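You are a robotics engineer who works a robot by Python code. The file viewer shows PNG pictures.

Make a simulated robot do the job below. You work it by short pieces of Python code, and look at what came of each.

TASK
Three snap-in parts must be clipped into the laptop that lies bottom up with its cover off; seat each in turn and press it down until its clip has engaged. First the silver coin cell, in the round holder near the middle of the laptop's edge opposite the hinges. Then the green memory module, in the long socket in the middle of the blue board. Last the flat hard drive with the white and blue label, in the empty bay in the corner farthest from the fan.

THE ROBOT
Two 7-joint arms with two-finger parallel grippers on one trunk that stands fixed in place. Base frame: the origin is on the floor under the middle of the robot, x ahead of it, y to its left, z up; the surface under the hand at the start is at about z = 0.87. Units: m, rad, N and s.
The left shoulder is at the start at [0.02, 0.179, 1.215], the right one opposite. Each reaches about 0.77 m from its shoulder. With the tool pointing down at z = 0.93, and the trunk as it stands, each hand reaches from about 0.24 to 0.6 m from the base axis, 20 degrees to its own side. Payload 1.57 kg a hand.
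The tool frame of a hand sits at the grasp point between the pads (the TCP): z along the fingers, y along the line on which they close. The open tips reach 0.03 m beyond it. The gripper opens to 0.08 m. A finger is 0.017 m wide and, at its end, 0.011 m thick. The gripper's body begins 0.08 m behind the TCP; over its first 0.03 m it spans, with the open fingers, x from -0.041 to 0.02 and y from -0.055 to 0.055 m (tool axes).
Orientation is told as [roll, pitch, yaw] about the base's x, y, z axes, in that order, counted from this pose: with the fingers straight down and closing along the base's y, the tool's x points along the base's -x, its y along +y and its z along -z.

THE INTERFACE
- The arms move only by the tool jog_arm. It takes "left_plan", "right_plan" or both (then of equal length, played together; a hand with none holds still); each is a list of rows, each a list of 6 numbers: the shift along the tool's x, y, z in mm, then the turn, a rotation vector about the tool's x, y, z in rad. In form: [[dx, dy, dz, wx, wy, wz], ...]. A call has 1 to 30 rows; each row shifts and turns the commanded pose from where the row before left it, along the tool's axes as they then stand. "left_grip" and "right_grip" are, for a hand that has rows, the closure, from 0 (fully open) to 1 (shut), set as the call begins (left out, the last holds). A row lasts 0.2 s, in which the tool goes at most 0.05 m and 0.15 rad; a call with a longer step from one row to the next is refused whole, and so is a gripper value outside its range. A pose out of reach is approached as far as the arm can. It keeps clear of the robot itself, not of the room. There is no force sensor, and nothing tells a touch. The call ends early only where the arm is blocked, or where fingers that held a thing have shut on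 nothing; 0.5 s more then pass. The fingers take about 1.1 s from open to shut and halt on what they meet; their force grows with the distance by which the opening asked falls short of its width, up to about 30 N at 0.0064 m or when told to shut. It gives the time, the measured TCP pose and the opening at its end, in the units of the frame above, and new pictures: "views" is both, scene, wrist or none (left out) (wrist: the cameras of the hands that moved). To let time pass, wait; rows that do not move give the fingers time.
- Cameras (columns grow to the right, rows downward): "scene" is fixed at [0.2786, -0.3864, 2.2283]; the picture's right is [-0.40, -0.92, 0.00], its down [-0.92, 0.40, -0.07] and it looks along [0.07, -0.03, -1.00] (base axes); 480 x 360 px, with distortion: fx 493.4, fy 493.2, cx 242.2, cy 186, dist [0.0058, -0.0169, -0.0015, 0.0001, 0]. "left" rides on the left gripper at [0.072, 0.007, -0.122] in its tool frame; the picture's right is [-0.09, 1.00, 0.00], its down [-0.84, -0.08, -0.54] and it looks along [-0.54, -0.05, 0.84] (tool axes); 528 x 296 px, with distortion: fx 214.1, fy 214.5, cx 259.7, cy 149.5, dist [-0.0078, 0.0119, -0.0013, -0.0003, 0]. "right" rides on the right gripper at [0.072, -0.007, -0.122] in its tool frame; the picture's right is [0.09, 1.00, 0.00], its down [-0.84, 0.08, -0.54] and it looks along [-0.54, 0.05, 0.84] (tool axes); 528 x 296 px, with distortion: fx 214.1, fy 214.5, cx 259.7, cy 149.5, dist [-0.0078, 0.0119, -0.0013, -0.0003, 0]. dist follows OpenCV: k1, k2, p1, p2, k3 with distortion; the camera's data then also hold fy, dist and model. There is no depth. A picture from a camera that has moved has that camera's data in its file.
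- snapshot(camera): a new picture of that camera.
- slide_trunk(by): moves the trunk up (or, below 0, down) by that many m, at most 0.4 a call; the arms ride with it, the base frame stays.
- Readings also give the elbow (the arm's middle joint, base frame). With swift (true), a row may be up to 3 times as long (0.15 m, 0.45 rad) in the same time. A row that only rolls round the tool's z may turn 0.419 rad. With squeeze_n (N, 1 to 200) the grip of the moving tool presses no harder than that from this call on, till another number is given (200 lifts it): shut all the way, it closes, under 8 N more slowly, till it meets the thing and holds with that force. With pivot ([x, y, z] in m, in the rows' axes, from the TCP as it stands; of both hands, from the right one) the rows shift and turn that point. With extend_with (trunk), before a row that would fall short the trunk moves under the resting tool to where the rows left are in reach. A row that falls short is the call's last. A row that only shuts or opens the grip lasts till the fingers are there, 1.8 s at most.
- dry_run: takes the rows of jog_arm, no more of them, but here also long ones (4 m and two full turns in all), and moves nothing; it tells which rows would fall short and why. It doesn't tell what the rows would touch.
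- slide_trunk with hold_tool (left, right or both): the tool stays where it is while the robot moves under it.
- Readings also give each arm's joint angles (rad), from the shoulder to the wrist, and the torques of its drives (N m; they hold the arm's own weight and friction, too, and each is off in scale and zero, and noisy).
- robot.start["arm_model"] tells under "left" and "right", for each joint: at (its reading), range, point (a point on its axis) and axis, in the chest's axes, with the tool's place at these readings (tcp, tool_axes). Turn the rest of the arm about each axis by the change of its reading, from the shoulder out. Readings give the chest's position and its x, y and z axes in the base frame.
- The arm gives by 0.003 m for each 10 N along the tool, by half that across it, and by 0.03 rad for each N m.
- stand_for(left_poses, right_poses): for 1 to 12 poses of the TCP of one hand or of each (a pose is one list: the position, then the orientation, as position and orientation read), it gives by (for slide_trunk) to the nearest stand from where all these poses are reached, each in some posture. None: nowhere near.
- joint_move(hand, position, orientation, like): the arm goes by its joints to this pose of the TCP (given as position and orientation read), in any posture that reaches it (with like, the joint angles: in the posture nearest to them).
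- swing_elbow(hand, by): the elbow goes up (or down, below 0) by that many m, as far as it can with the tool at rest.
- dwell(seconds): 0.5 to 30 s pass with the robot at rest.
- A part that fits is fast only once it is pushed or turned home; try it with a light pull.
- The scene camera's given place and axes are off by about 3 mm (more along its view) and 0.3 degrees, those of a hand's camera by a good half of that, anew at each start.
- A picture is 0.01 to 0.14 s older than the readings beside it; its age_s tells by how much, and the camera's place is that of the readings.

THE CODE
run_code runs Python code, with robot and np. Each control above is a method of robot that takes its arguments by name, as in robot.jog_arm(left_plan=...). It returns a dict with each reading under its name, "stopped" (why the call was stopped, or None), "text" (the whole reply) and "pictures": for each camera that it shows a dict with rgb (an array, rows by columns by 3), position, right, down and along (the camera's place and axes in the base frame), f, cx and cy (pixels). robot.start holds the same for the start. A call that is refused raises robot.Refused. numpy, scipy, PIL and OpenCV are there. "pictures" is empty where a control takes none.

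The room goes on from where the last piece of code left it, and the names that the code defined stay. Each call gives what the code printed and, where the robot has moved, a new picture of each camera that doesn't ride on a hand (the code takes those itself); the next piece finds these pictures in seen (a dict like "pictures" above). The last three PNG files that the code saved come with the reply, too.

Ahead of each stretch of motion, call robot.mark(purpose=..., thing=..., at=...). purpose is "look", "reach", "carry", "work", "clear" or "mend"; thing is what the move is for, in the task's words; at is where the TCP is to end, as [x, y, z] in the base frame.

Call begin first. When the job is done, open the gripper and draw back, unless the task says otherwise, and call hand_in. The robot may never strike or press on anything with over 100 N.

Request:
begin()

```text
The code runs in /workdir/runs/start0.
time: 0.0
left_position: [0.435, -0.0212, 1.1921]
left_orientation: [-0.001, 0.002, -0.002]
left_finger_gap: 0.0801
left_joint angles: [1.81, 0.12, -1.253, 1.182, 1.67, -1.976, 1.121]
left_joint torques: [13.9, 2.31, 6.7, -0.65, 0.05, 0.17, -0.15]
left_elbow: [0.3013, 0.1874, 1.292]
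right_position: [0.3796, -0.4043, 1.1443]
right_orientation: [-0.001, 0.0, 0.001]
right_finger_gap: 0.0799
right_joint angles: [-0.428, 2.117, 0.414, 1.51, 2.066, -1.532, 0.157]
right_joint torques: [8.43, 10.07, 3.82, -1.75, -0.01, 0.11, -0.05]
right_elbow: [0.1117, -0.4217, 1.3485]
trunk travel left (down, up): [-0.268, 0.302]
chest position: [0.0005, -0.0001, 1.2153]
chest axes: [[1.0, 0.0, 0.0], [0.0, 1.0, 0.0], [0.0, 0.0, 1.0]]
at 0 s; pictures: scene
```

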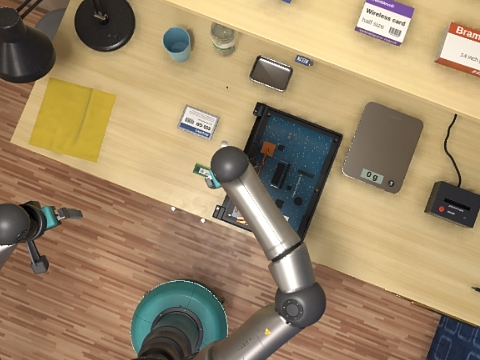

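```python
from PIL import Image
import cv2, json
print({k:(v if k not in('pictures','arm_model','text') else None) for k,v in robot.start.items()})
print(robot.start['arm_model'])
def snap(cam):
    r=robot.snapshot(camera=cam)
    return r['pictures'][cam]
def save(p,name,s=2,crop=None):
    im=Image.fromarray(p['rgb'] if isinstance(p,dict) else p)
    if crop: im=im.crop(crop)
    im=im.resize((int(im.width*s),int(im.height*s)),Image.BICUBIC); im.save(name)
S=snap('scene');L=snap('left');R=snap('right')
for p in (S,L,R): print({k:v for k,v in p.items() if k!='rgb'})
save(S,'s.png',3);save(L,'l.png',2.5);save(R,'r.png',2.5)
```

```text
{'stopped': None, 'text': None, 'time': 0.0, 'left_position': [0.435, -0.0212, 1.1921], 'left_orientation': [-0.001, 0.002, -0.002], 'left_finger_gap': 0.0801, 'left_joint angles': [1.81, 0.12, -1.253, 1.182, 1.67, -1.976, 1.121], 'left_joint torques': [13.9, 2.31, 6.7, -0.65, 0.05, 0.17, -0.15], 'left_elbow': [0.3013, 0.1874, 1.292], 'right_position': [0.3796, -0.4043, 1.1443], 'right_orientation': [-0.001, 0.0, 0.001], 'right_finger_gap': 0.0799, 'right_joint angles': [-0.428, 2.117, 0.414, 1.51, 2.066, -1.532, 0.157], 'right_joint torques': [8.43, 10.07, 3.82, -1.75, -0.01, 0.11, -0.05], 'right_elbow': [0.1117, -0.4217, 1.3485], 'trunk travel left (down, up)': [-0.268, 0.302], 'chest position': [0.0005, -0.0001, 1.2153], 'chest axes': [[1.0, 0.0, 0.0], [0.0, 1.0, 0.0], [0.0, 0.0, 1.0]], 'pictures': None, 'arm_model': None}
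{'left': {'at': [1.80921, 0.12008, -1.25332, 1.18141, 1.67063, -1.97641, 1.11998], 'range': [[-1.15192, 2.96706], [-0.40143, 2.56563], [-2.56563, 2.56563], [0.03491, 2.51327], [-2.86234, 2.86234], [-2.00713, 2.00713], [-3.00197, 3.00197]], 'point': [[0.02, 0.1132, 0.0], [0.02, 0.1792, 0.0], [0.1043, 0.1897, 0.0205], [0.302, 0.1874, 0.0776], [0.3613, 0.1295, 0.1142], [0.4345, -0.0217, 0.1863], [0.4344, -0.0217, 0.1313]], 'axis': [[0.0, -1.0, 0.0], [-0.2362, 0.0, 0.9717], [-0.9647, -0.1198, -0.2345], [0.2607, -0.3099, -0.9143], [-0.4003, 0.8271, -0.3945], [-0.9001, -0.4357, 0.0], [0.0, 0.0, 1.0]], 'slides': [False, False, False, False, False, False, False], 'tcp': [0.4344, -0.0216, -0.0237], 'tool_axes': [[-1.0, 0.0, 0.0], [0.0, 1.0, 0.0], [0.0, 0.0, -1.0]]}, 'right': {'at': [-0.42743, 2.11674, 0.41434, 1.51023, 2.06682, -1.5331, 0.1576], 'range': [[-1.15192, 2.96706], [-0.40143, 2.56563], [-2.56563, 2.56563], [0.03491, 2.51327], [-2.86234, 2.86234], [-2.00713, 2.00713], [-3.00197, 3.00197]], 'point': [[0.02, -0.1132, 0.0], [0.02, -0.1792, 0.0], [0.0388, -0.2539, 0.0413], [0.1103, -0.4222, 0.1357], [0.1996, -0.4332, 0.146], [0.38, -0.4045, 0.1391], [0.38, -0.4045, 0.0841]], 'axis': [[0.0, -1.0, 0.0], [-0.91, 0.0, 0.4145], [0.2152, -0.8546, 0.4725], [-0.0421, 0.4753, 0.8788], [0.9869, 0.1569, -0.0376], [0.157, -0.9876, 0.0001], [0.0001, -0.0001, -1.0]], 'slides': [False, False, False, False, False, False, False], 'tcp': [0.38, -0.4045, -0.0709], 'tool_axes': [[-1.0, 0.0, -0.0001], [0.0, 1.0, -0.0001], [0.0001, -0.0001, -1.0]]}}
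{'position': array([ 0.2786, -0.3864,  2.2283]), 'right': array([-0.398 , -0.9174,  0.    ]), 'down': array([-0.9151,  0.397 , -0.0709]), 'along': array([ 0.065 , -0.0282, -0.9975]), 'f': 493.4, 'cx': 242.2, 'cy': 186.0, 'fy': 493.2, 'dist': array([ 0.0058, -0.0169, -0.0015,  0.0001,  0.    ]), 'model': 'radial', 'age_s': 0.119}
{'position': array([ 0.3616, -0.0156,  1.3132]), 'right': array([ 9.230e-02,  9.958e-01, -3.000e-04]), 'down': array([ 0.8372, -0.0774,  0.5414]), 'along': array([ 0.5391, -0.0502, -0.8408]), 'f': 214.1, 'cx': 259.7, 'cy': 149.5, 'fy': 214.5, 'dist': array([-0.0078,  0.0119, -0.0013, -0.0003,  0.    ]), 'model': 'radial', 'age_s': 0.108}
{'position': array([ 0.3076, -0.4108,  1.2645]), 'right': array([-0.0919,  0.9957,  0.0013]), 'down': array([0.8367, 0.0765, 0.5424]), 'along': array([ 0.54  ,  0.0509, -0.8401]), 'f': 214.1, 'cx': 259.7, 'cy': 149.5, 'fy': 214.5, 'dist': array([-0.0078,  0.0119, -0.0013, -0.0003,  0.    ]), 'model': 'radial', 'age_s': 0.111}
at 0 s; pictures: s.png, l.png, r.png
```

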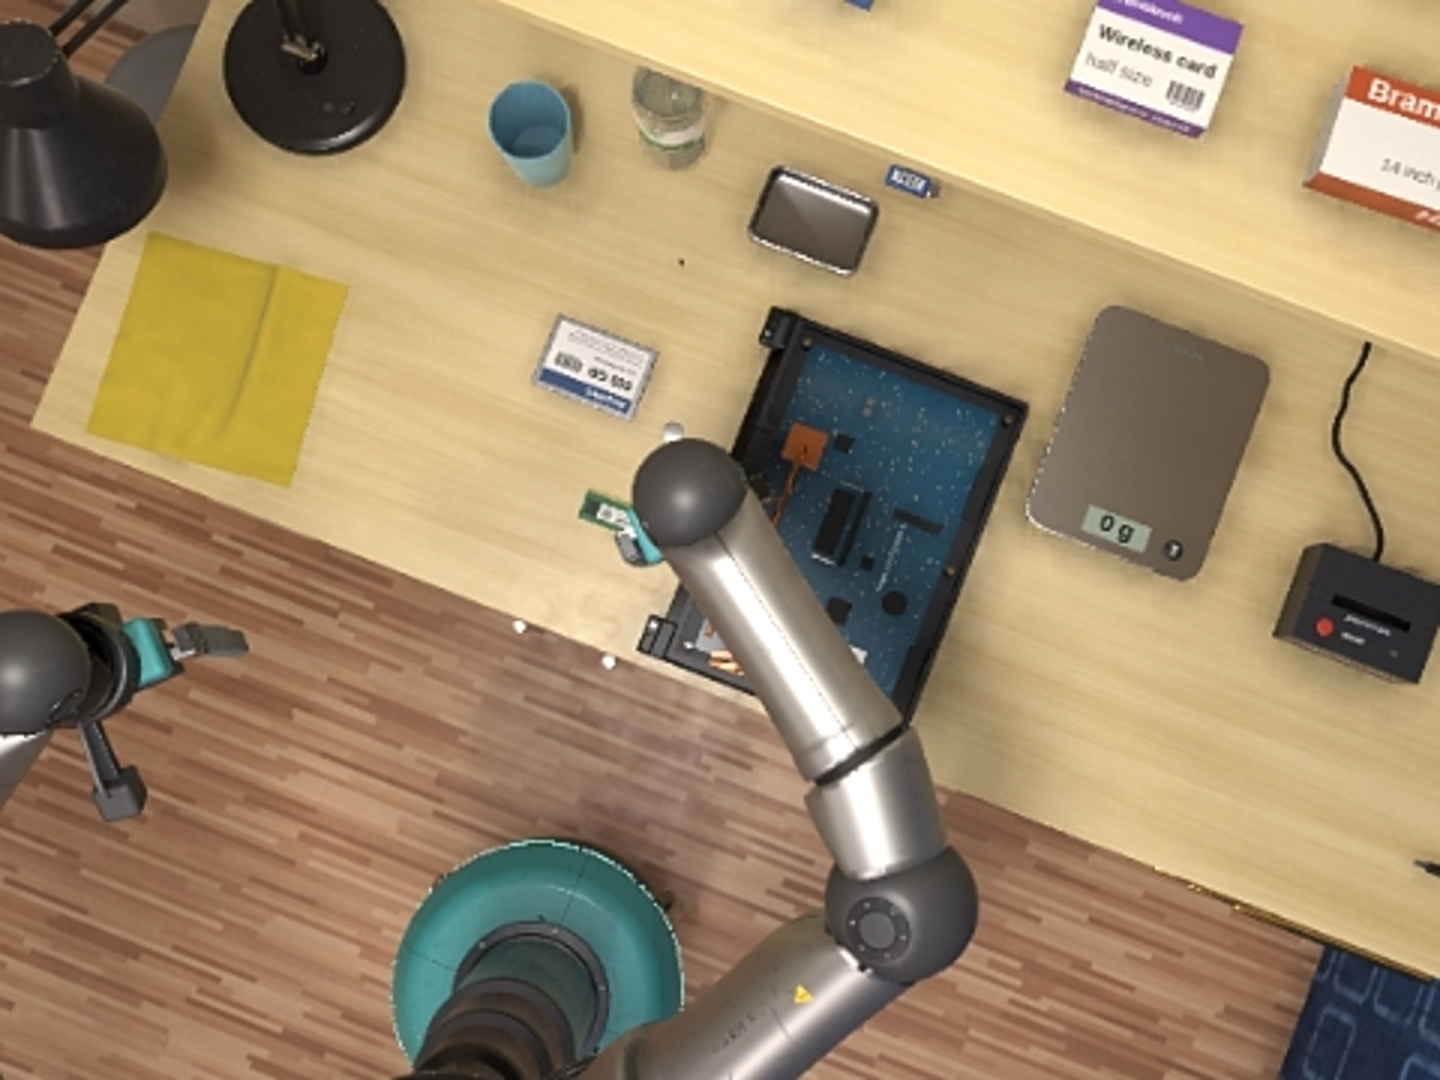

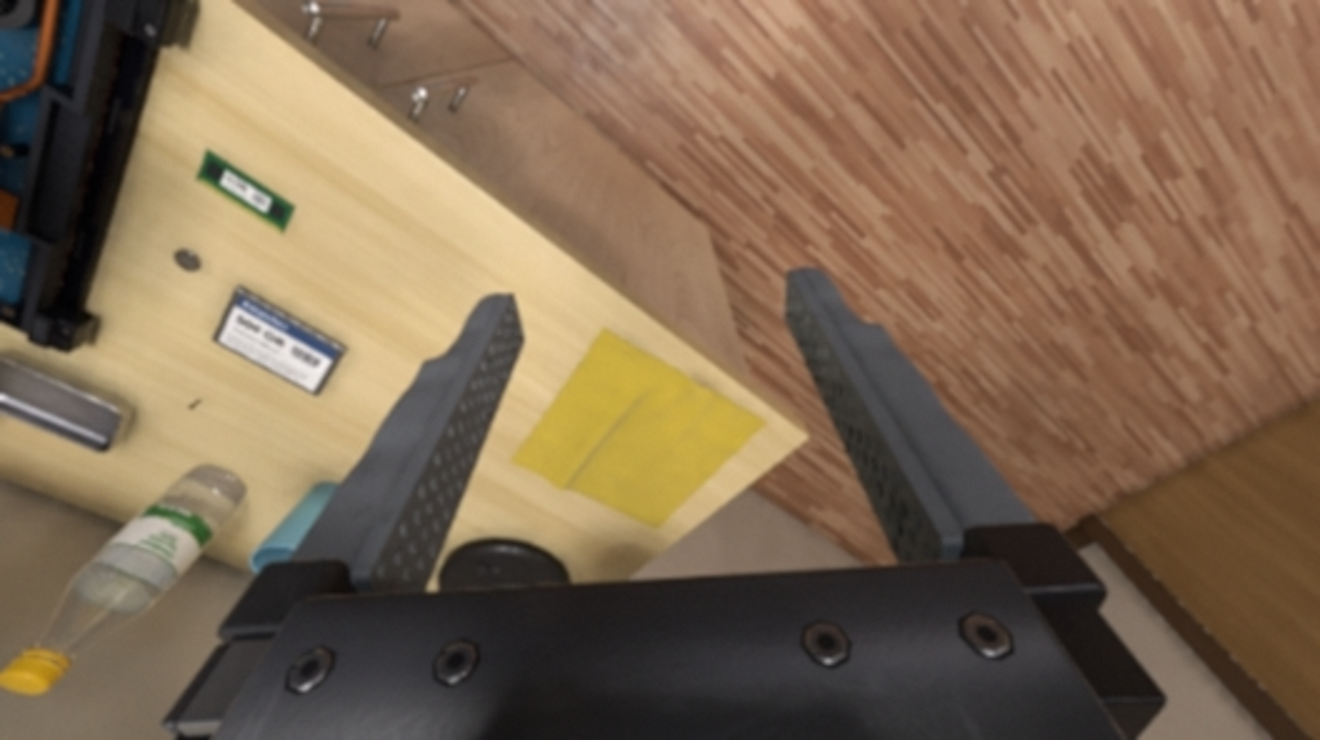

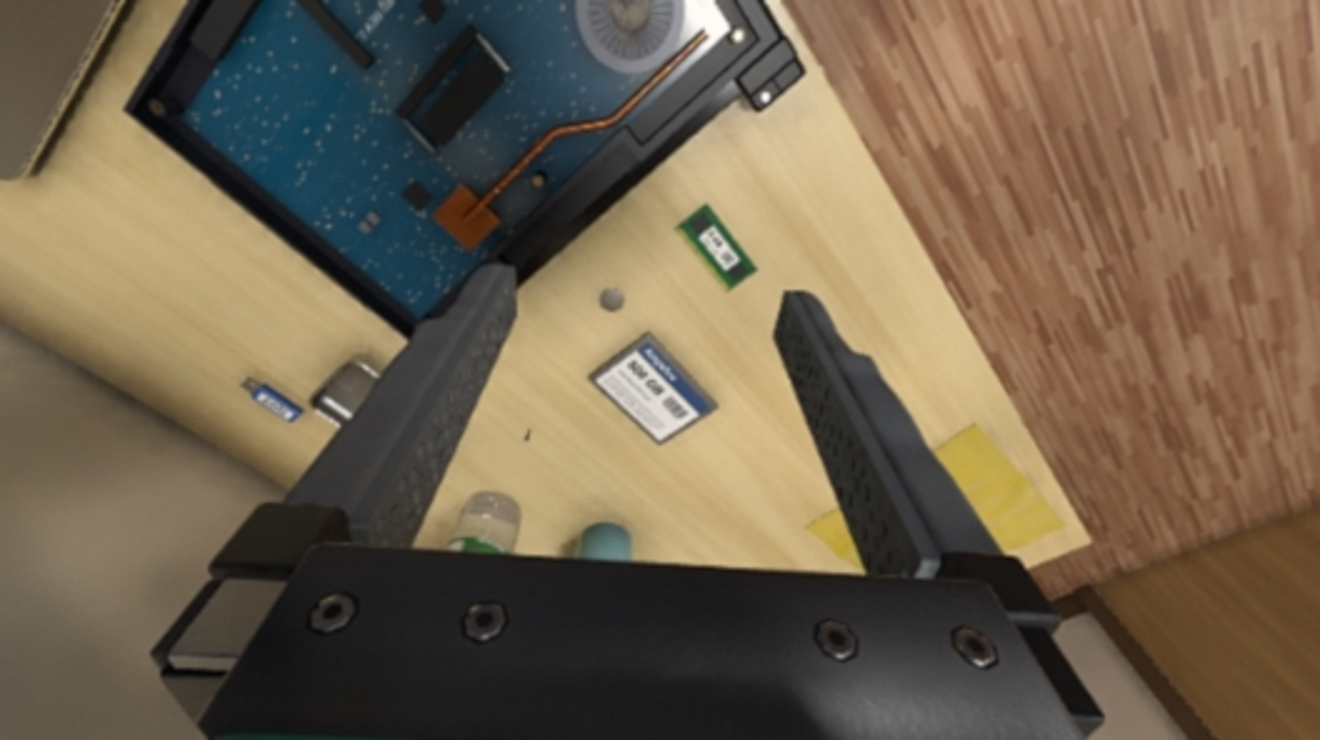

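```python
from scipy.spatial.transform import Rotation as Rot
def Kof(p): return np.array([[p['f'],0,p['cx']],[0,p.get('fy',p['f']),p['cy']],[0,0,1.]])
def Rof(p): return np.array([p['right'],p['down'],p['along']])
def ray(p,u,v):
    n=cv2.undistortPoints(np.array([[[u,v]]],float),Kof(p),np.array(p['dist'],float))[0,0]
    d=Rof(p).T@np.array([n[0],n[1],1]); return np.array(p['position']),d/np.linalg.norm(d)
def onz(p,u,v,z):
    o,d=ray(p,u,v); return o+d*(z-o[2])/d[2]
def proj(p,X):
    X=np.asarray(X,float).reshape(-1,3)
    c=(X-np.array(p['position']))@Rof(p).T
    x=c[:,0]/c[:,2];y=c[:,1]/c[:,2];k1,k2,p1,p2,k3=p['dist'];r2=x*x+y*y
    f=1+k1*r2+k2*r2**2+k3*r2**3
    xd=x*f+2*p1*x*y+p2*(r2+2*x*x); yd=y*f+p1*(r2+2*y*y)+2*p2*x*y
    return np.c_[p['f']*xd+p['cx'],p.get('fy',p['f'])*yd+p['cy']]
def tri(obs):
    A=np.zeros((3,3));b=np.zeros(3);rs=[]
    for p,u,v in obs:
        o,d=ray(p,u,v);M=np.eye(3)-np.outer(d,d);A+=M;b+=M@o;rs.append((o,M))
    X=np.linalg.solve(A,b); return X,[round(float(np.linalg.norm(M@(X-o))),4) for o,M in rs]
def ortho(p,c,z,w,h,res,yaw=0):
    # picture: up = ex (rotated base x), left = ey
    ex=np.array([np.cos(yaw),np.sin(yaw)]);ey=np.array([-np.sin(yaw),np.cos(yaw)])
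    W=int(w/res);H=int(h/res)
    uu,vv=np.meshgrid(np.arange(W),np.arange(H))
    P=np.array(c)[:2]+((H/2-vv)*res)[...,None]*ex+((W/2-uu)*res)[...,None]*ey
    X=np.concatenate([P,np.full((H,W,1),z)],2)
    uv=proj(p,X).reshape(H,W,2).astype(np.float32)
    return cv2.remap(p['rgb'],uv[...,0],uv[...,1],cv2.INTER_CUBIC)
np.set_printoptions(precision=4,suppress=True)
def q(x,s): return (x+.5)/s-.5
print('coin',tri([(L,q(187,2.5),q(259,2.5)),(R,q(611,2.5),q(298,2.5)),(S,q(673,3),q(431,3))]))
print('ram corner',tri([(L,q(294,2.5),q(207,2.5)),(R,q(757,2.5),q(268,2.5)),(S,q(579,3),q(517,3))]))
print('hdd',tri([(L,q(317,2.5),q(395,2.5)),(R,q(660,2.5),q(444,2.5)),(S,q(559,3),q(313,3))]))
print('screw',tri([(L,q(194,2.5),q(404,2.5)),(R,q(528,2.5),q(435,2.5)),(S,q(681,3),q(262,3))]))
print('cpu',tri([(R,q(467,2.5),q(216,2.5)),(S,q(804,3),q(447,3))]))
print('chip',tri([(R,q(416,2.5),q(195,2.5)),(S,q(844,3),q(442,3))]))
print('corner',tri([(R,q(126,2.5),q(109,2.5)),(S,q(1028,3),q(404,3))]))
save(S,'s.png',7,(170,90,370,250))
save(ortho(R,(0.28,-0.48),0.88,0.6,0.55,0.0005),'r.png',1)
save(ortho(S,(0.28,-0.48),0.88,0.6,0.55,0.0005),'so.png',1)
```

```text
coin (array([ 0.4923, -0.4256,  0.8728]), [0.0018, 0.0022, 0.0034])
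ram corner (array([ 0.4556, -0.3145,  0.874 ]), [0.0005, 0.0015, 0.0011])
hdd (array([ 0.6356, -0.3721,  0.8771]), [0.0016, 0.0024, 0.0024])
screw (array([ 0.6333, -0.4948,  0.8806]), [0.0021, 0.0024, 0.0029])
cpu (array([ 0.4327, -0.5303,  0.8798]), [0.0006, 0.0006])
chip (array([ 0.4226, -0.5665,  0.8753]), [0.0008, 0.0008])
corner (array([ 0.3844, -0.7326,  0.89  ]), [0.0024, 0.0024])
at 0 s; pictures: s.png, r.png, so.png
```

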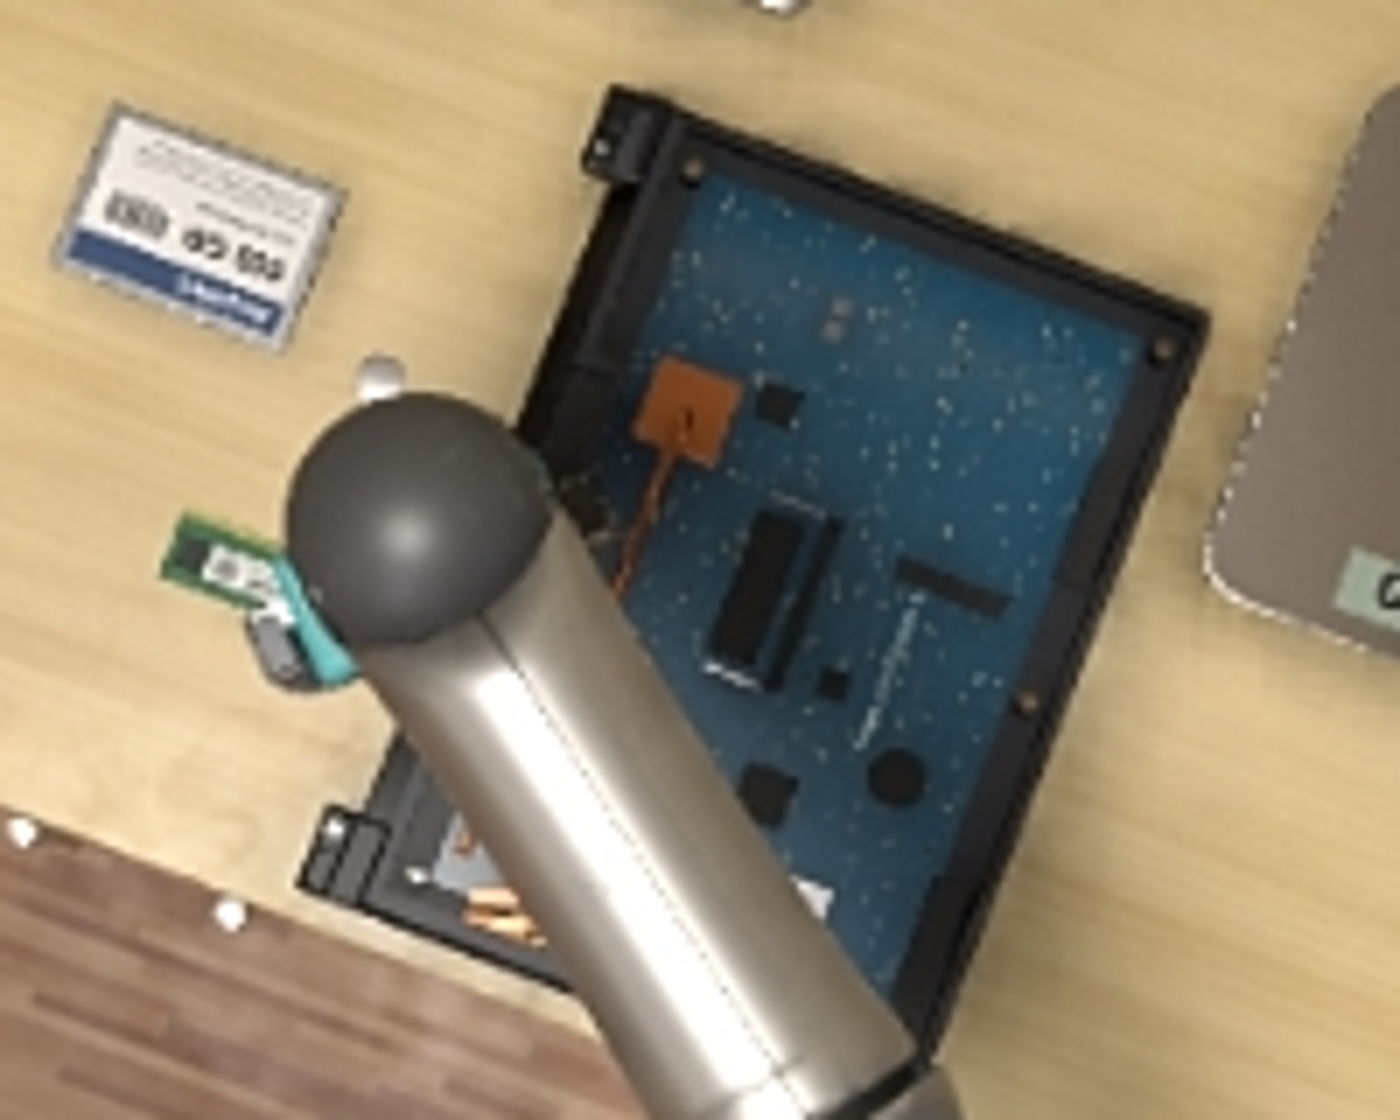

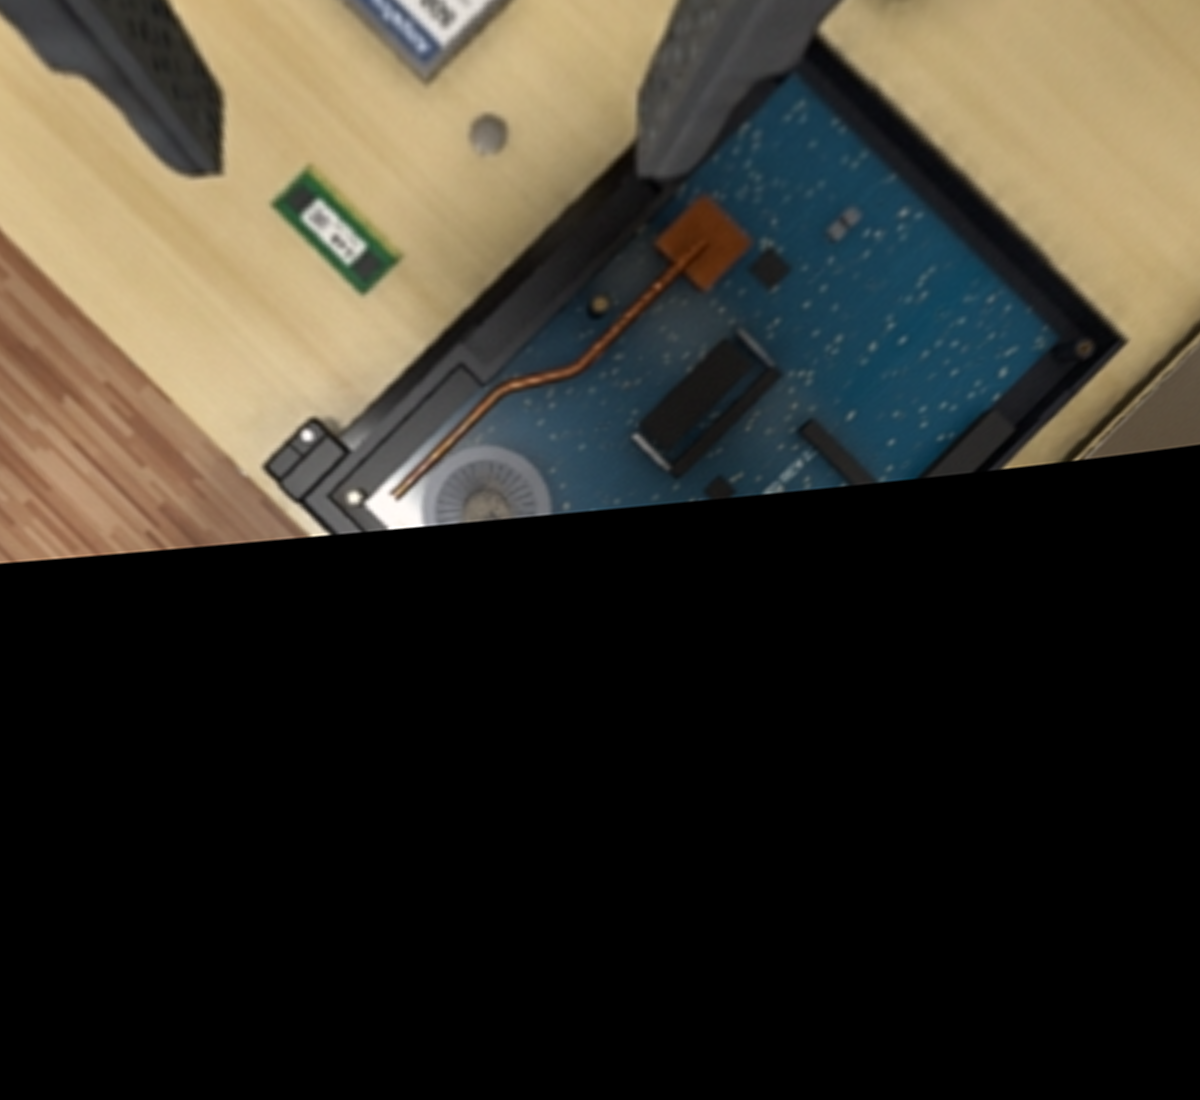

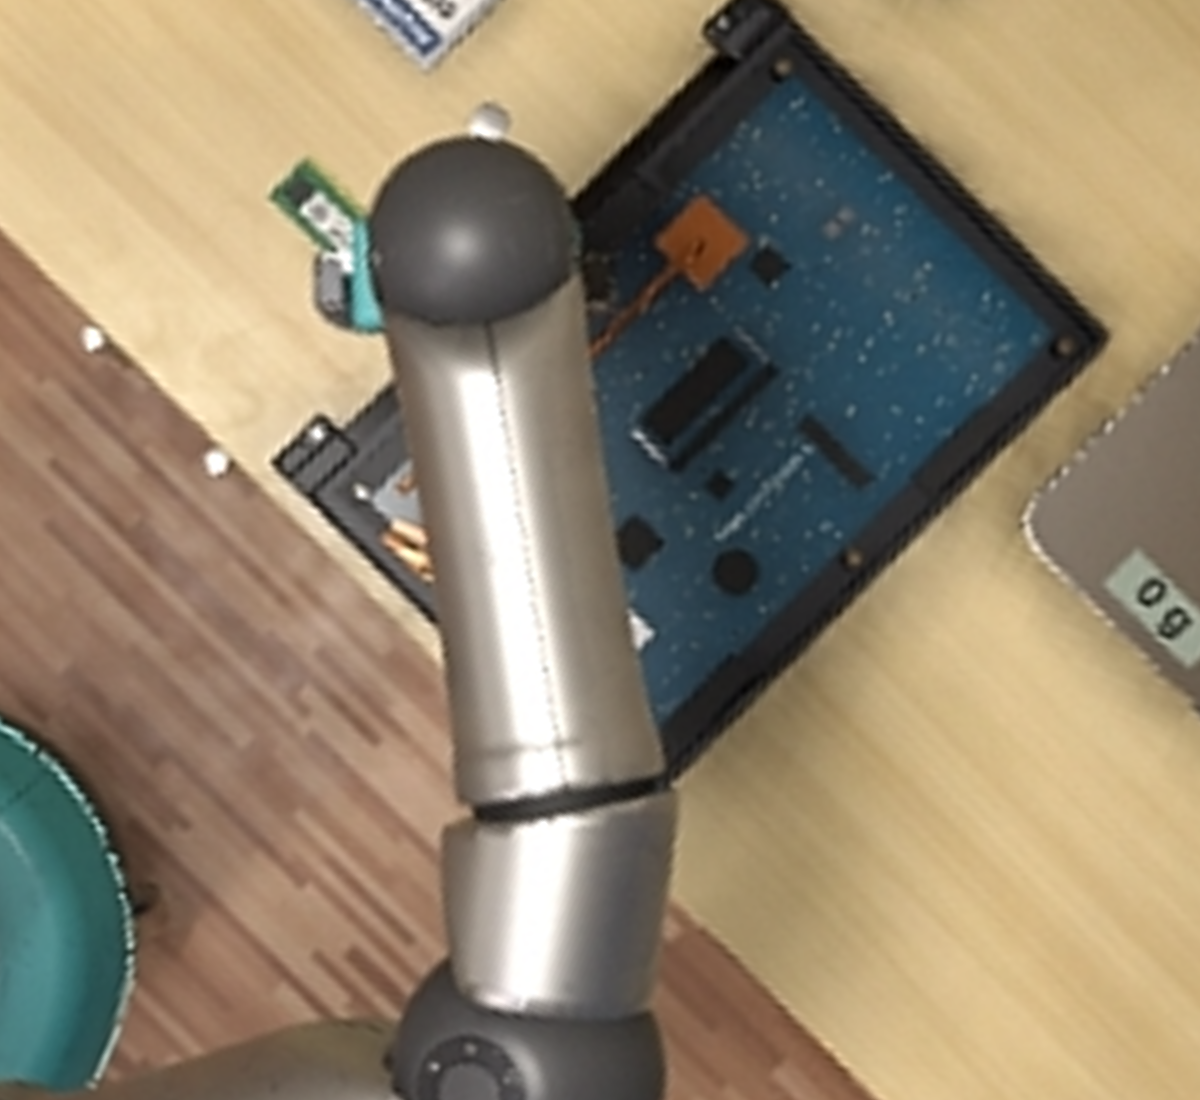

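```python
def snapavg(cam,n=6):
    ps=[snap(cam) for _ in range(n)]
    p=dict(ps[-1]); a=np.mean([x['rgb'].astype(np.float32) for x in ps],0)
    p['rgbf']=a; p['rgb']=np.clip(a+.5,0,255).astype(np.uint8)
    p['sd']=float(np.std([x['rgb'].astype(np.float32) for x in ps],0).mean())
    return p
S0=snapavg('scene');R0=snapavg('right');L0=snapavg('left')
print(S0['sd'],R0['sd'],L0['sd'])
def gam(im,g=0.55): return (255*(np.clip(im,0,255)/255.)**g).astype(np.uint8)
save(gam(ortho(R0,(0.36,-0.55),0.879,0.34,0.36,0.0003,-np.pi/4)),'r.png',1)
save(gam(ortho(S0,(0.36,-0.55),0.879,0.34,0.36,0.0003,-np.pi/4)),'so.png',1)
save(np.hstack([ortho(p,(0.52,-0.39),0.874,0.2,0.25,0.0003,-np.pi/4) for p in (R0,L0,S0)]),'parts.png',1)
```

```text
0.6803989410400391 5.050162315368652 7.865418910980225
at 0 s; pictures: r.png, so.png, parts.png
```

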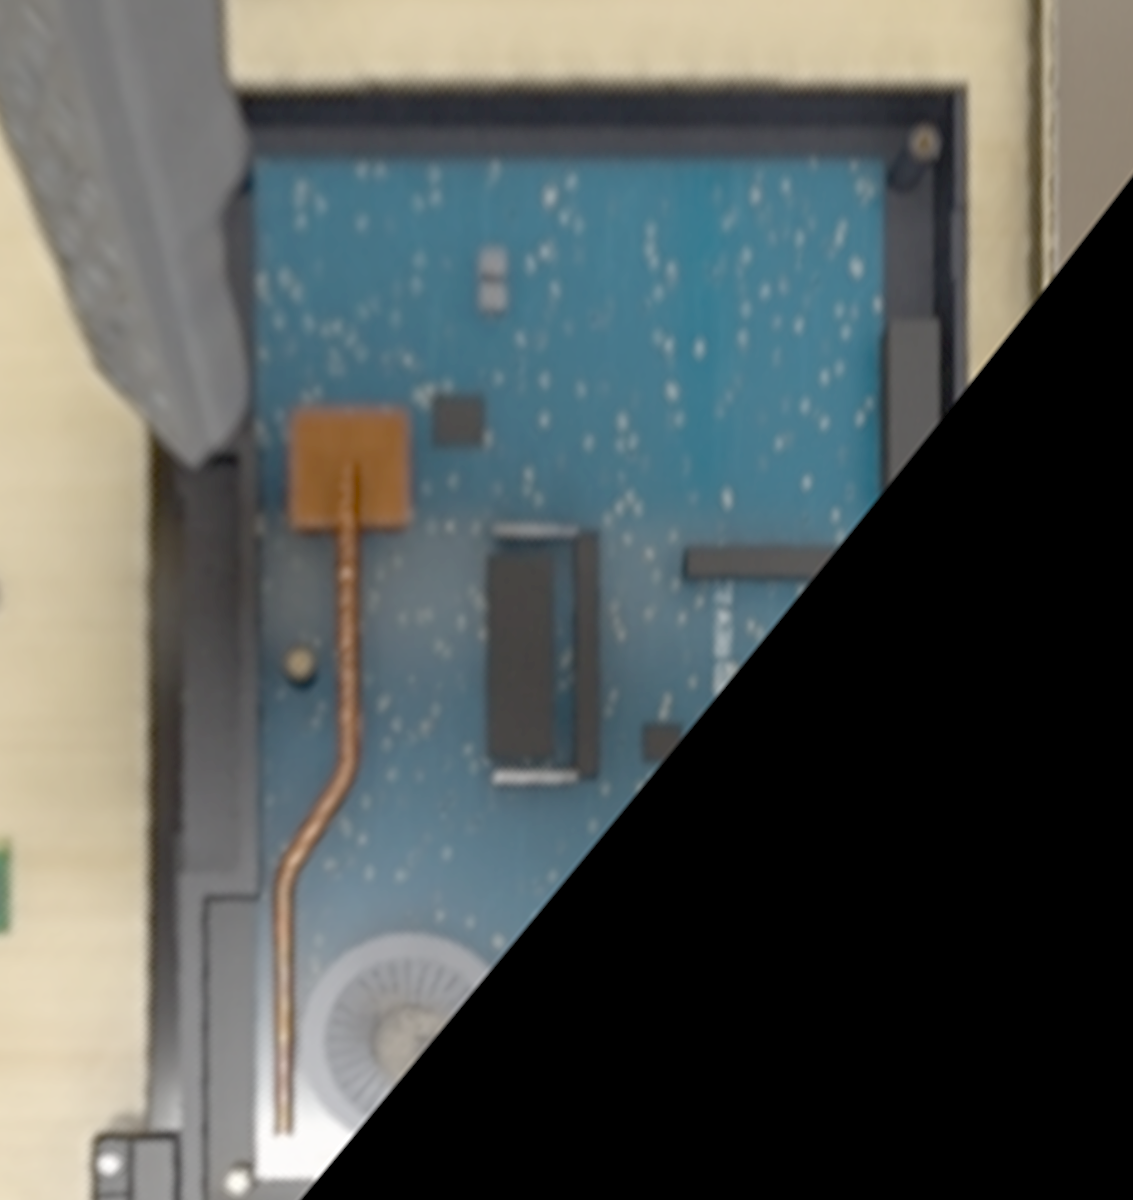

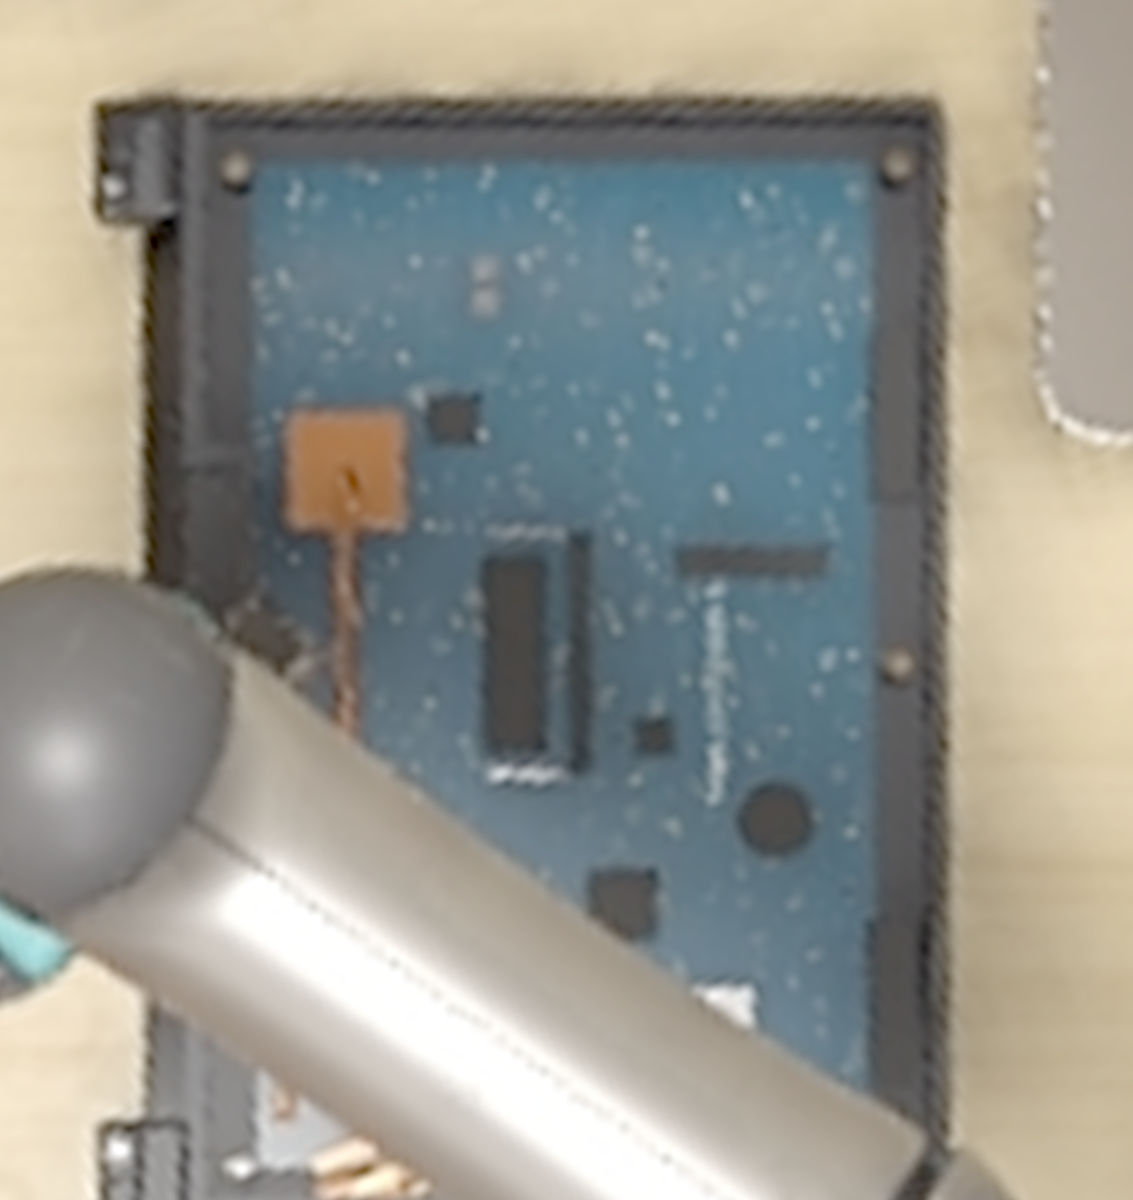

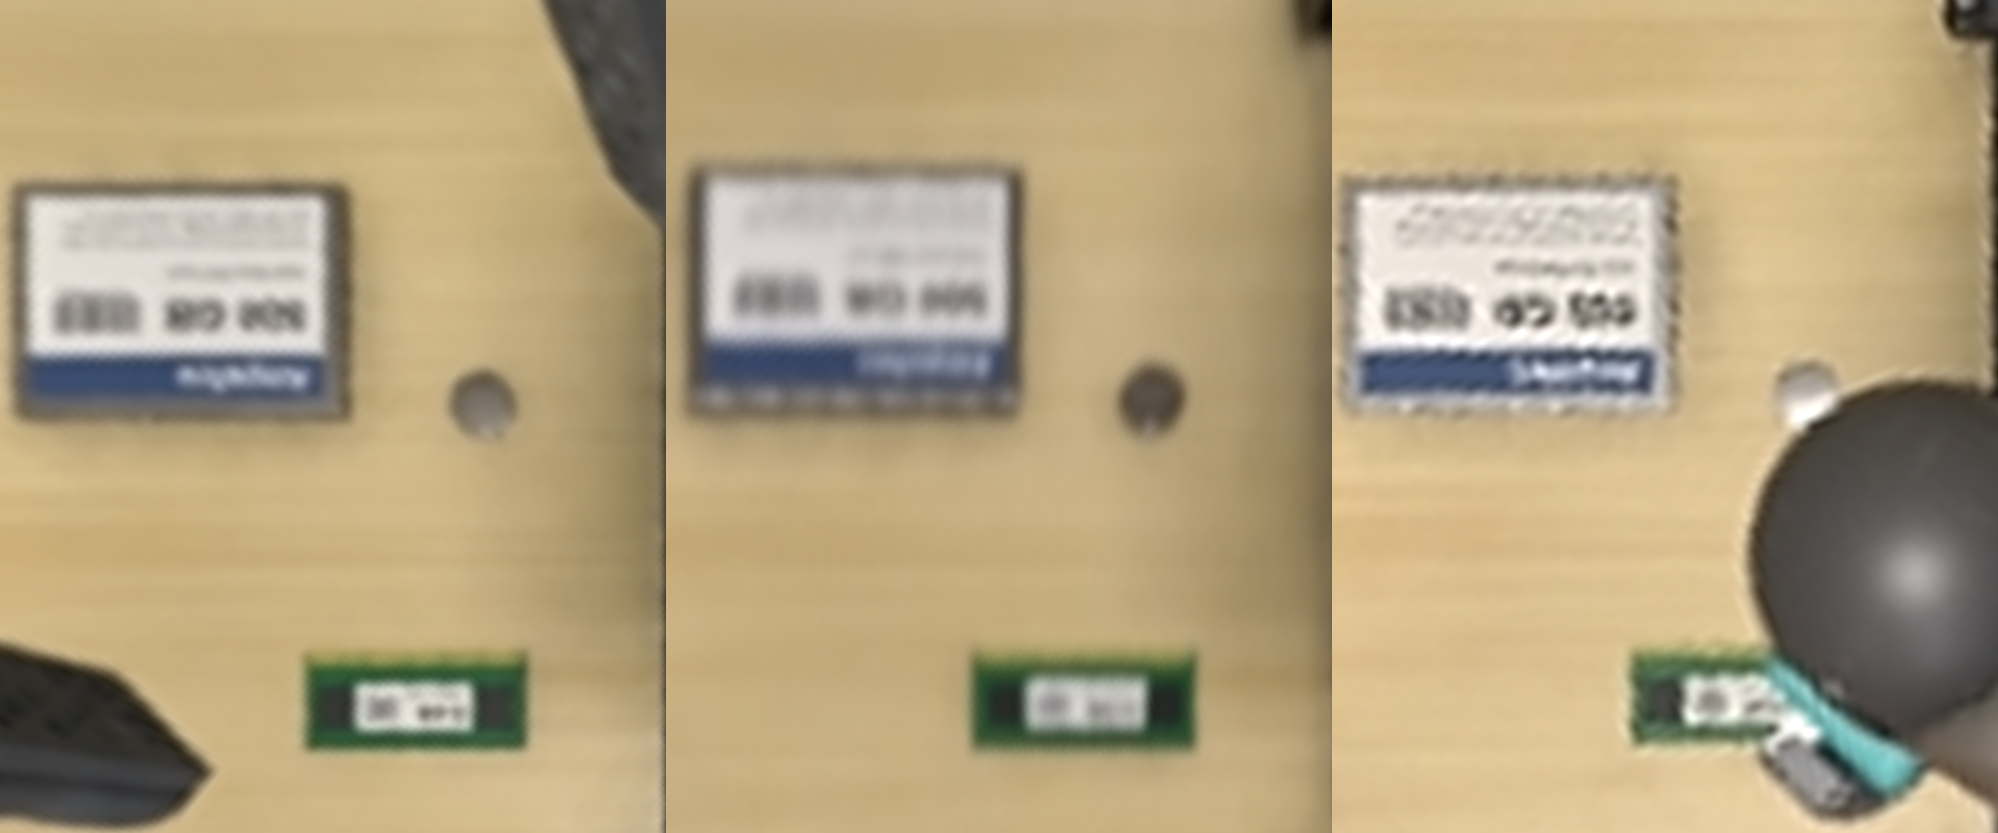

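```python
EU=np.array([1,-1,0])/2**.5; EV=np.array([1,1,0])/2**.5; EZ=np.array([0,0,1.])
def W(u,v,z): return u*EU+v*EV+z*EZ
def UV(X): X=np.asarray(X); return np.stack([X@EU,X@EV,X@EZ],-1)
R0m=np.diag([-1.,1,-1])
def Rm(rpy): return Rot.from_euler('xyz',rpy).as_matrix()@R0m
def rpy_of(Rt): return Rot.from_matrix(Rt@R0m.T).as_euler('xyz')
def tip2tcp(tip,rpy): return np.array(tip)-0.03*Rm(rpy)[:,2]
def pose(tip,rpy): return [float(x) for x in list(tip2tcp(tip,rpy))+list(rpy)]
d=np.deg2rad
print(UV([0.49,-0.4256,0]),UV([0.577,-0.3825,0]),UV([0.3667,-0.6376,0]),UV([0.27,-0.548,0]),UV([0.353,-0.532,0]),UV([0.44,-0.348,0]))
base=[pose([0.49,-0.4256,0.87],[0,0,d(-45)]),pose([0.49,-0.4256,0.97],[0,0,d(-45)]),pose([0.27,-0.548,0.88],[0,0,d(-45)]),pose([0.44,-0.348,0.87],[0,0,d(45)]),pose([0.353,-0.532,0.88],[0,0,d(-45)])]
print(robot.stand_for(right_poses=base)['text'])
for t in (0,10,15,20,25,30,35,40):
    a=robot.stand_for(right_poses=[pose([0.577,-0.3825,0.871],[0,d(-t),d(45)])])
    b=robot.stand_for(right_poses=[pose([0.3667,-0.6376,0.88],[0,d(-t),d(-45)])])
    print(t,Rm([0,d(-t),d(45)])[:,2],a['text'],'|',b['text'])
```

```text
[0.6474 0.0455 0.    ] [0.6785 0.1375 0.    ] [ 0.7101 -0.1916  0.    ] [ 0.5784 -0.1966  0.    ] [ 0.6258 -0.1266  0.    ] [0.5572 0.0651 0.    ]
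by: None
0 [ 0.  0. -1.] by: None | by: None
10 [ 0.1228  0.1228 -0.9848] by: None | by: -0.1
15 [ 0.183   0.183  -0.9659] by: None | by: -0.1
20 [ 0.2418  0.2418 -0.9397] by: None | by: -0.1
25 [ 0.2988  0.2988 -0.9063] by: None | by: -0.1
30 [ 0.3536  0.3536 -0.866 ] by: None | by: -0.1
35 [ 0.4056  0.4056 -0.8192] by: None | by: -0.1
40 [ 0.4545  0.4545 -0.766 ] by: None | by: 0.0
at 0 s; pictures: scene
```

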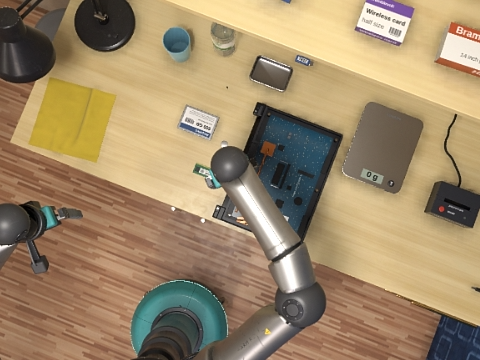

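```python
for b in base: print(np.round(b,3),robot.stand_for(right_poses=[b])['text'])
AM=robot.start['arm_model']['right']
def fk(qq,full=False):
    Rr=np.eye(3);t=np.zeros(3);pts=[];axs=[]
    for i in range(7):
        p=np.array(AM['point'][i]);a=np.array(AM['axis'][i]);a=a/np.linalg.norm(a)
        pts.append(Rr@p+t);axs.append(Rr@a)
        Ri=Rot.from_rotvec(a*(qq[i]-AM['at'][i])).as_matrix()
        t=t+Rr@(p-Ri@p);Rr=Rr@Ri
    P=Rr@np.array(AM['tcp'])+t;T=Rr@np.array(AM['tool_axes']).T
    return (P,T,np.array(pts),np.array(axs)) if full else (P,T)
for e in (0.035,0.2,0.3,0.4,0.5,0.6,0.8,1.0,1.51):
    qq=list(AM['at']);qq[3]=e;P,T,pts,ax=fk(qq,True);print(e,np.linalg.norm(pts[5]-pts[1]))
for r in np.arange(0.46,0.56,0.01):
    print(round(r,3),robot.stand_for(right_poses=[pose([0.02+r*np.cos(d(-28)),-0.179+r*np.sin(d(-28)),0.87],[0,0,d(-45)])])['text'])
```

```text
[ 0.49  -0.426  0.9    0.     0.    -0.785] by: -0.1
[ 0.49  -0.426  1.     0.     0.    -0.785] by: 0.0
[ 0.27  -0.548  0.91   0.     0.    -0.785] by: -0.1
[ 0.44  -0.348  0.9    0.     0.     0.785] by: -0.1
[ 0.353 -0.532  0.91   0.     0.    -0.785] by: -0.1
0.035 0.560952781211788
0.2 0.5629061542659778
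0.3 0.5622291430671915
0.4 0.5601490699686399
0.5 0.5566711589143284
0.6 0.5518041452468221
0.8 0.5379551765216001
1.0 0.518741288515301
1.51 0.44692732734592105
0.46 by: -0.1
0.47 by: -0.1
0.48 by: -0.1
0.49 by: -0.1
0.5 by: -0.1
0.51 by: -0.1
0.52 by: -0.1
0.53 by: -0.1
0.54 by: None
0.55 by: None
0.56 by: None
at 0 s; pictures: scene
```

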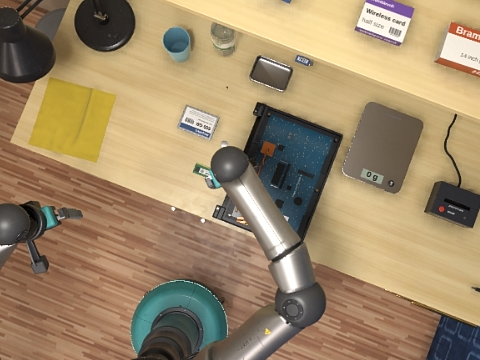

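```python
CMD={'p':np.array([0.3799,-0.4044,1.1444]),'R':Rm([0,0,0])}
def rows_from(poses,start=None):
    p,Rr=(CMD['p'],CMD['R']) if start is None else start
    rows=[]
    for P,T in poses:
        rows.append([float(x) for x in list(Rr.T@(P-p)*1000)+list(Rot.from_matrix(Rr.T@T).as_rotvec())]);p,Rr=P,T
    return rows
def PT(tip,rpy): return (tip2tcp(tip,rpy),Rm(rpy))
def dry(ps): return robot.dry_run(right_plan=rows_from(ps))['text']
print(dry([PT([0.49,-0.4256,0.97],[0,0,d(-45)]),PT([0.49,-0.4256,0.87],[0,0,d(-45)]),PT([0.49,-0.4256,0.93],[0,0,d(-45)]),PT([0.27,-0.548,0.93],[0,0,d(-45)]),PT([0.27,-0.548,0.875],[0,0,d(-45)]),PT([0.27,-0.548,0.93],[0,0,d(-45)]),PT([0.44,-0.348,0.93],[0,0,d(45)]),PT([0.44,-0.348,0.87],[0,0,d(45)]),PT([0.44,-0.348,0.93],[0,0,d(45)]),PT([0.353,-0.532,0.93],[0,0,d(-45)]),PT([0.353,-0.532,0.875],[0,0,d(-45)])]))
for t in (0,15,20,25,30,35,40):
    print(t,dry([PT([0.577,-0.3825,0.93],[0,d(-t),d(45)]),PT([0.577,-0.3825,0.871],[0,d(-t),d(45)])]))
```

```text
right hand would fall short: row 2, 3 (row 2: joint 1, 2 at its end (1 is at the shoulder); short by 0.071 m and 0.0 rad; another posture of the arm reaches the last pose; with extend_with the robot looks for a place from which the rows are in reach)
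0 right hand would fall short: row 1, 2 (row 1: joint 1, 2 at its end (1 is at the shoulder); short by 0.084 m and 0.244 rad; no clear posture reaches the last pose from here; it does with the tool turned by [-0.367, -0.367, 0.0] rad about the base axes; with extend_with the robot looks for a place from which the rows are in reach)
15 right hand would fall short: row 1, 2 (row 1: joint 1, 2, 5 at its end (1 is at the shoulder); short by 0.055 m and 0.175 rad; no clear posture reaches the last pose from here; it does with the tool turned by [-0.349, -0.349, -0.14] rad about the base axes; with extend_with the robot looks for a place from which the rows are in reach)
20 right hand would fall short: row 1, 2 (row 1: joint 1, 5 at its end (1 is at the shoulder); short by 0.05 m and 0.157 rad; the last pose is in reach with the trunk moved by -0.1 m; with extend_with the robot looks for a place from which the rows are in reach)
25 right hand would fall short: row 1, 2 (row 1: joint 1, 5 at its end (1 is at the shoulder); short by 0.046 m and 0.157 rad; the last pose is in reach with the trunk moved by -0.05 m; with extend_with the robot looks for a place from which the rows are in reach)
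30 right hand would fall short: row 1, 2 (row 1: joint 1, 5 at its end (1 is at the shoulder); short by 0.046 m and 0.157 rad; the last pose is in reach with the trunk moved by -0.05 m; with extend_with the robot looks for a place from which the rows are in reach)
35 right hand would fall short: row 1, 2 (row 1: joint 1, 5 at its end (1 is at the shoulder); short by 0.047 m and 0.175 rad; the last pose is in reach with the trunk moved by -0.05 m; with extend_with the robot looks for a place from which the rows are in reach)
40 right hand would fall short: row 1, 2 (row 1: joint 1, 5 at its end (1 is at the shoulder); short by 0.049 m and 0.192 rad; the last pose is in reach with the trunk moved by -0.05 m; with extend_with the robot looks for a place from which the rows are in reach)
at 0 s; pictures: scene
```

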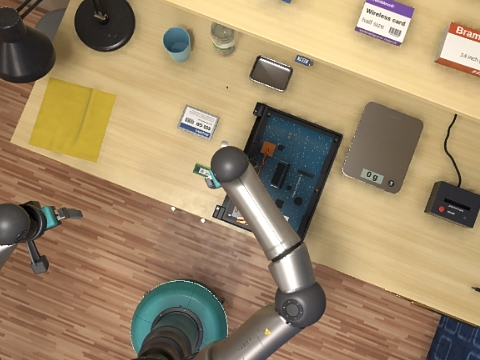

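```python
from scipy.optimize import least_squares
RG=np.array(AM['range'])
def ik_all(P,T,chz,n=60,seed=0):
    rng=np.random.default_rng(seed);out=[]
    Pc=P-np.array([0,0,chz])
    for k in range(n):
        qq=rng.uniform(RG[:,0],RG[:,1]) if k%2 else np.clip(np.array(AM['at'])+rng.normal(0,0.6,7),RG[:,0],RG[:,1])
        for it in range(40):
            p,t,pts,ax=fk(qq,True)
            e=np.r_[Pc-p,0.3*Rot.from_matrix(T@t.T).as_rotvec()]
            if np.linalg.norm(e)<2e-4: out.append((qq.copy(),pts[3]+[0,0,chz]));break
            J=np.vstack([np.cross(ax,p-pts).T,0.3*ax.T])
            qq=np.clip(qq+np.clip(J.T@np.linalg.solve(J@J.T+1e-4*np.eye(6),e),-.5,.5),RG[:,0],RG[:,1])
    return out
keys={'coin':PT([0.49,-0.4256,0.87],[0,0,d(-45)]),'hdd25':PT([0.572,-0.3875,0.871],[0,d(-25),d(45)]),'bay25':PT([0.362,-0.633,0.88],[0,d(-25),d(-45)]),'ram':PT([0.44,-0.348,0.87],[0,0,d(45)])}
for k,(P,T) in keys.items():
    o=ik_all(P,T,1.115,30)
    print(k,len(o),np.linalg.norm(P-0.21*T[:,2]-[0.02,-0.179,1.115]))
    for qq,e in sorted(o,key=lambda a:a[0][0])[::2]: print('  ',np.round(qq,2),np.round(e,3))
```

```text
coin 12 0.5307886208275381
   [-1.15  2.43  0.43  0.88  2.41 -1.21  0.6 ] [ 0.239 -0.36   1.186]
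   [-1.14  2.45  0.39  0.88  2.45 -1.2   0.59] [ 0.24  -0.357  1.188]
   [-1.12  2.48  0.29  0.88  2.55 -1.17  0.55] [ 0.244 -0.351  1.193]
   [ 1.13  0.72 -0.46  0.88 -2.38  1.9  -2.53] [ 0.237 -0.362  1.041]
   [ 1.2   0.79 -0.7   0.88  0.98 -1.83  0.68] [ 0.23  -0.374  1.056]
   [ 1.31  0.86 -1.01  0.88 -1.94  1.74 -2.41] [ 0.225 -0.384  1.076]
hdd25 9 0.5566806651397597
   [ 1.25  0.47  0.3   0.5  -2.86  1.67  1.86] [ 0.271 -0.319  1.06 ]
   [ 1.31  0.7  -0.73  0.5   1.27 -1.49 -1.1 ] [ 0.252 -0.352  1.074]
   [ 1.47  0.29  1.41  0.5  -0.92 -1.58 -1.57] [ 0.29  -0.289  1.093]
   [1.69 0.34 2.25 0.5  1.32 1.35 1.53] [ 0.287 -0.298  1.129]
   [1.75 0.41 2.57 0.5  0.97 1.27 1.57] [ 0.281 -0.308  1.138]
bay25 23 0.46850200803012754
   [-0.79  2.51 -0.78  1.38 -2.51 -0.44 -0.64] [ 0.192 -0.367  1.258]
   [-0.62  2.36 -0.64  1.38 -0.07  0.38  3.  ] [ 0.152 -0.396  1.261]
   [-0.23  1.41  0.37  1.38  1.17 -1.3   0.56] [ 0.037 -0.468  1.074]
   [-0.13  1.36  0.34  1.38  1.11 -1.35  0.53] [ 0.04  -0.466  1.061]
   [ 0.02  1.77 -0.35  1.38  1.57 -0.93  0.64] [ 0.046 -0.467  1.163]
   [ 0.19  1.7  -0.42  1.38  1.48 -1.01  0.64] [ 0.04  -0.47   1.145]
   [ 0.23  1.69 -0.44  1.38  1.47 -1.02  0.63] [ 0.04  -0.47   1.142]
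   [ 0.28  1.    0.47  1.38  0.63 -1.68  0.26] [ 0.084 -0.431  0.98 ]
   [ 0.58  1.64 -0.72  1.38  1.4  -1.08  0.62] [ 0.037 -0.471  1.128]
   [ 1.07  1.62 -1.16  1.38 -1.78  1.12 -2.52] [ 0.036 -0.471  1.119]
   [ 1.23  0.33  1.31  1.38 -0.86 -1.55 -0.78] [ 0.274 -0.299  1.033]
   [2.18 0.51 2.2  1.38 1.09 0.6  2.24] [ 0.229 -0.341  1.241]
ram 23 0.45275379622925305
   [-1.08  2.16  0.8   1.48  1.88 -1.26 -0.44] [ 0.187 -0.41   1.183]
   [-0.98  2.23  0.63  1.48 -1.15  1.18  2.66] [ 0.191 -0.4    1.202]
   [-0.96  2.24  0.59  1.48  2.02 -1.16 -0.49] [ 0.192 -0.397  1.206]
   [-0.93  2.28  0.51  1.48  2.07 -1.12 -0.51] [ 0.195 -0.392  1.215]
   [-0.92  2.29  0.49  1.48  2.09 -1.11 -0.52] [ 0.195 -0.39   1.217]
   [-0.91  2.3   0.47  1.48  2.11 -1.09 -0.53] [ 0.196 -0.388  1.22 ]
   [-0.89  2.32  0.43  1.48  2.14 -1.07 -0.54] [ 0.198 -0.384  1.225]
   [-0.88  2.35  0.38  1.48  2.19 -1.05 -0.56] [ 0.2   -0.379  1.231]
   [ 0.97  0.92 -0.64  1.48  1.15 -1.93 -0.48] [ 0.189 -0.401  1.026]
   [ 1.27 -0.26  1.14  1.48 -1.23 -1.87 -1.88] [ 0.298 -0.129  1.04 ]
   [ 1.4  -0.3   1.34  1.48 -1.39 -1.73 -1.92] [ 0.303 -0.118  1.072]
   [ 2.18  0.89 -2.57  1.48  2.02 -1.15 -0.49] [ 0.193 -0.397  1.208]
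at 0 s; pictures: none, as the robot has not moved
```

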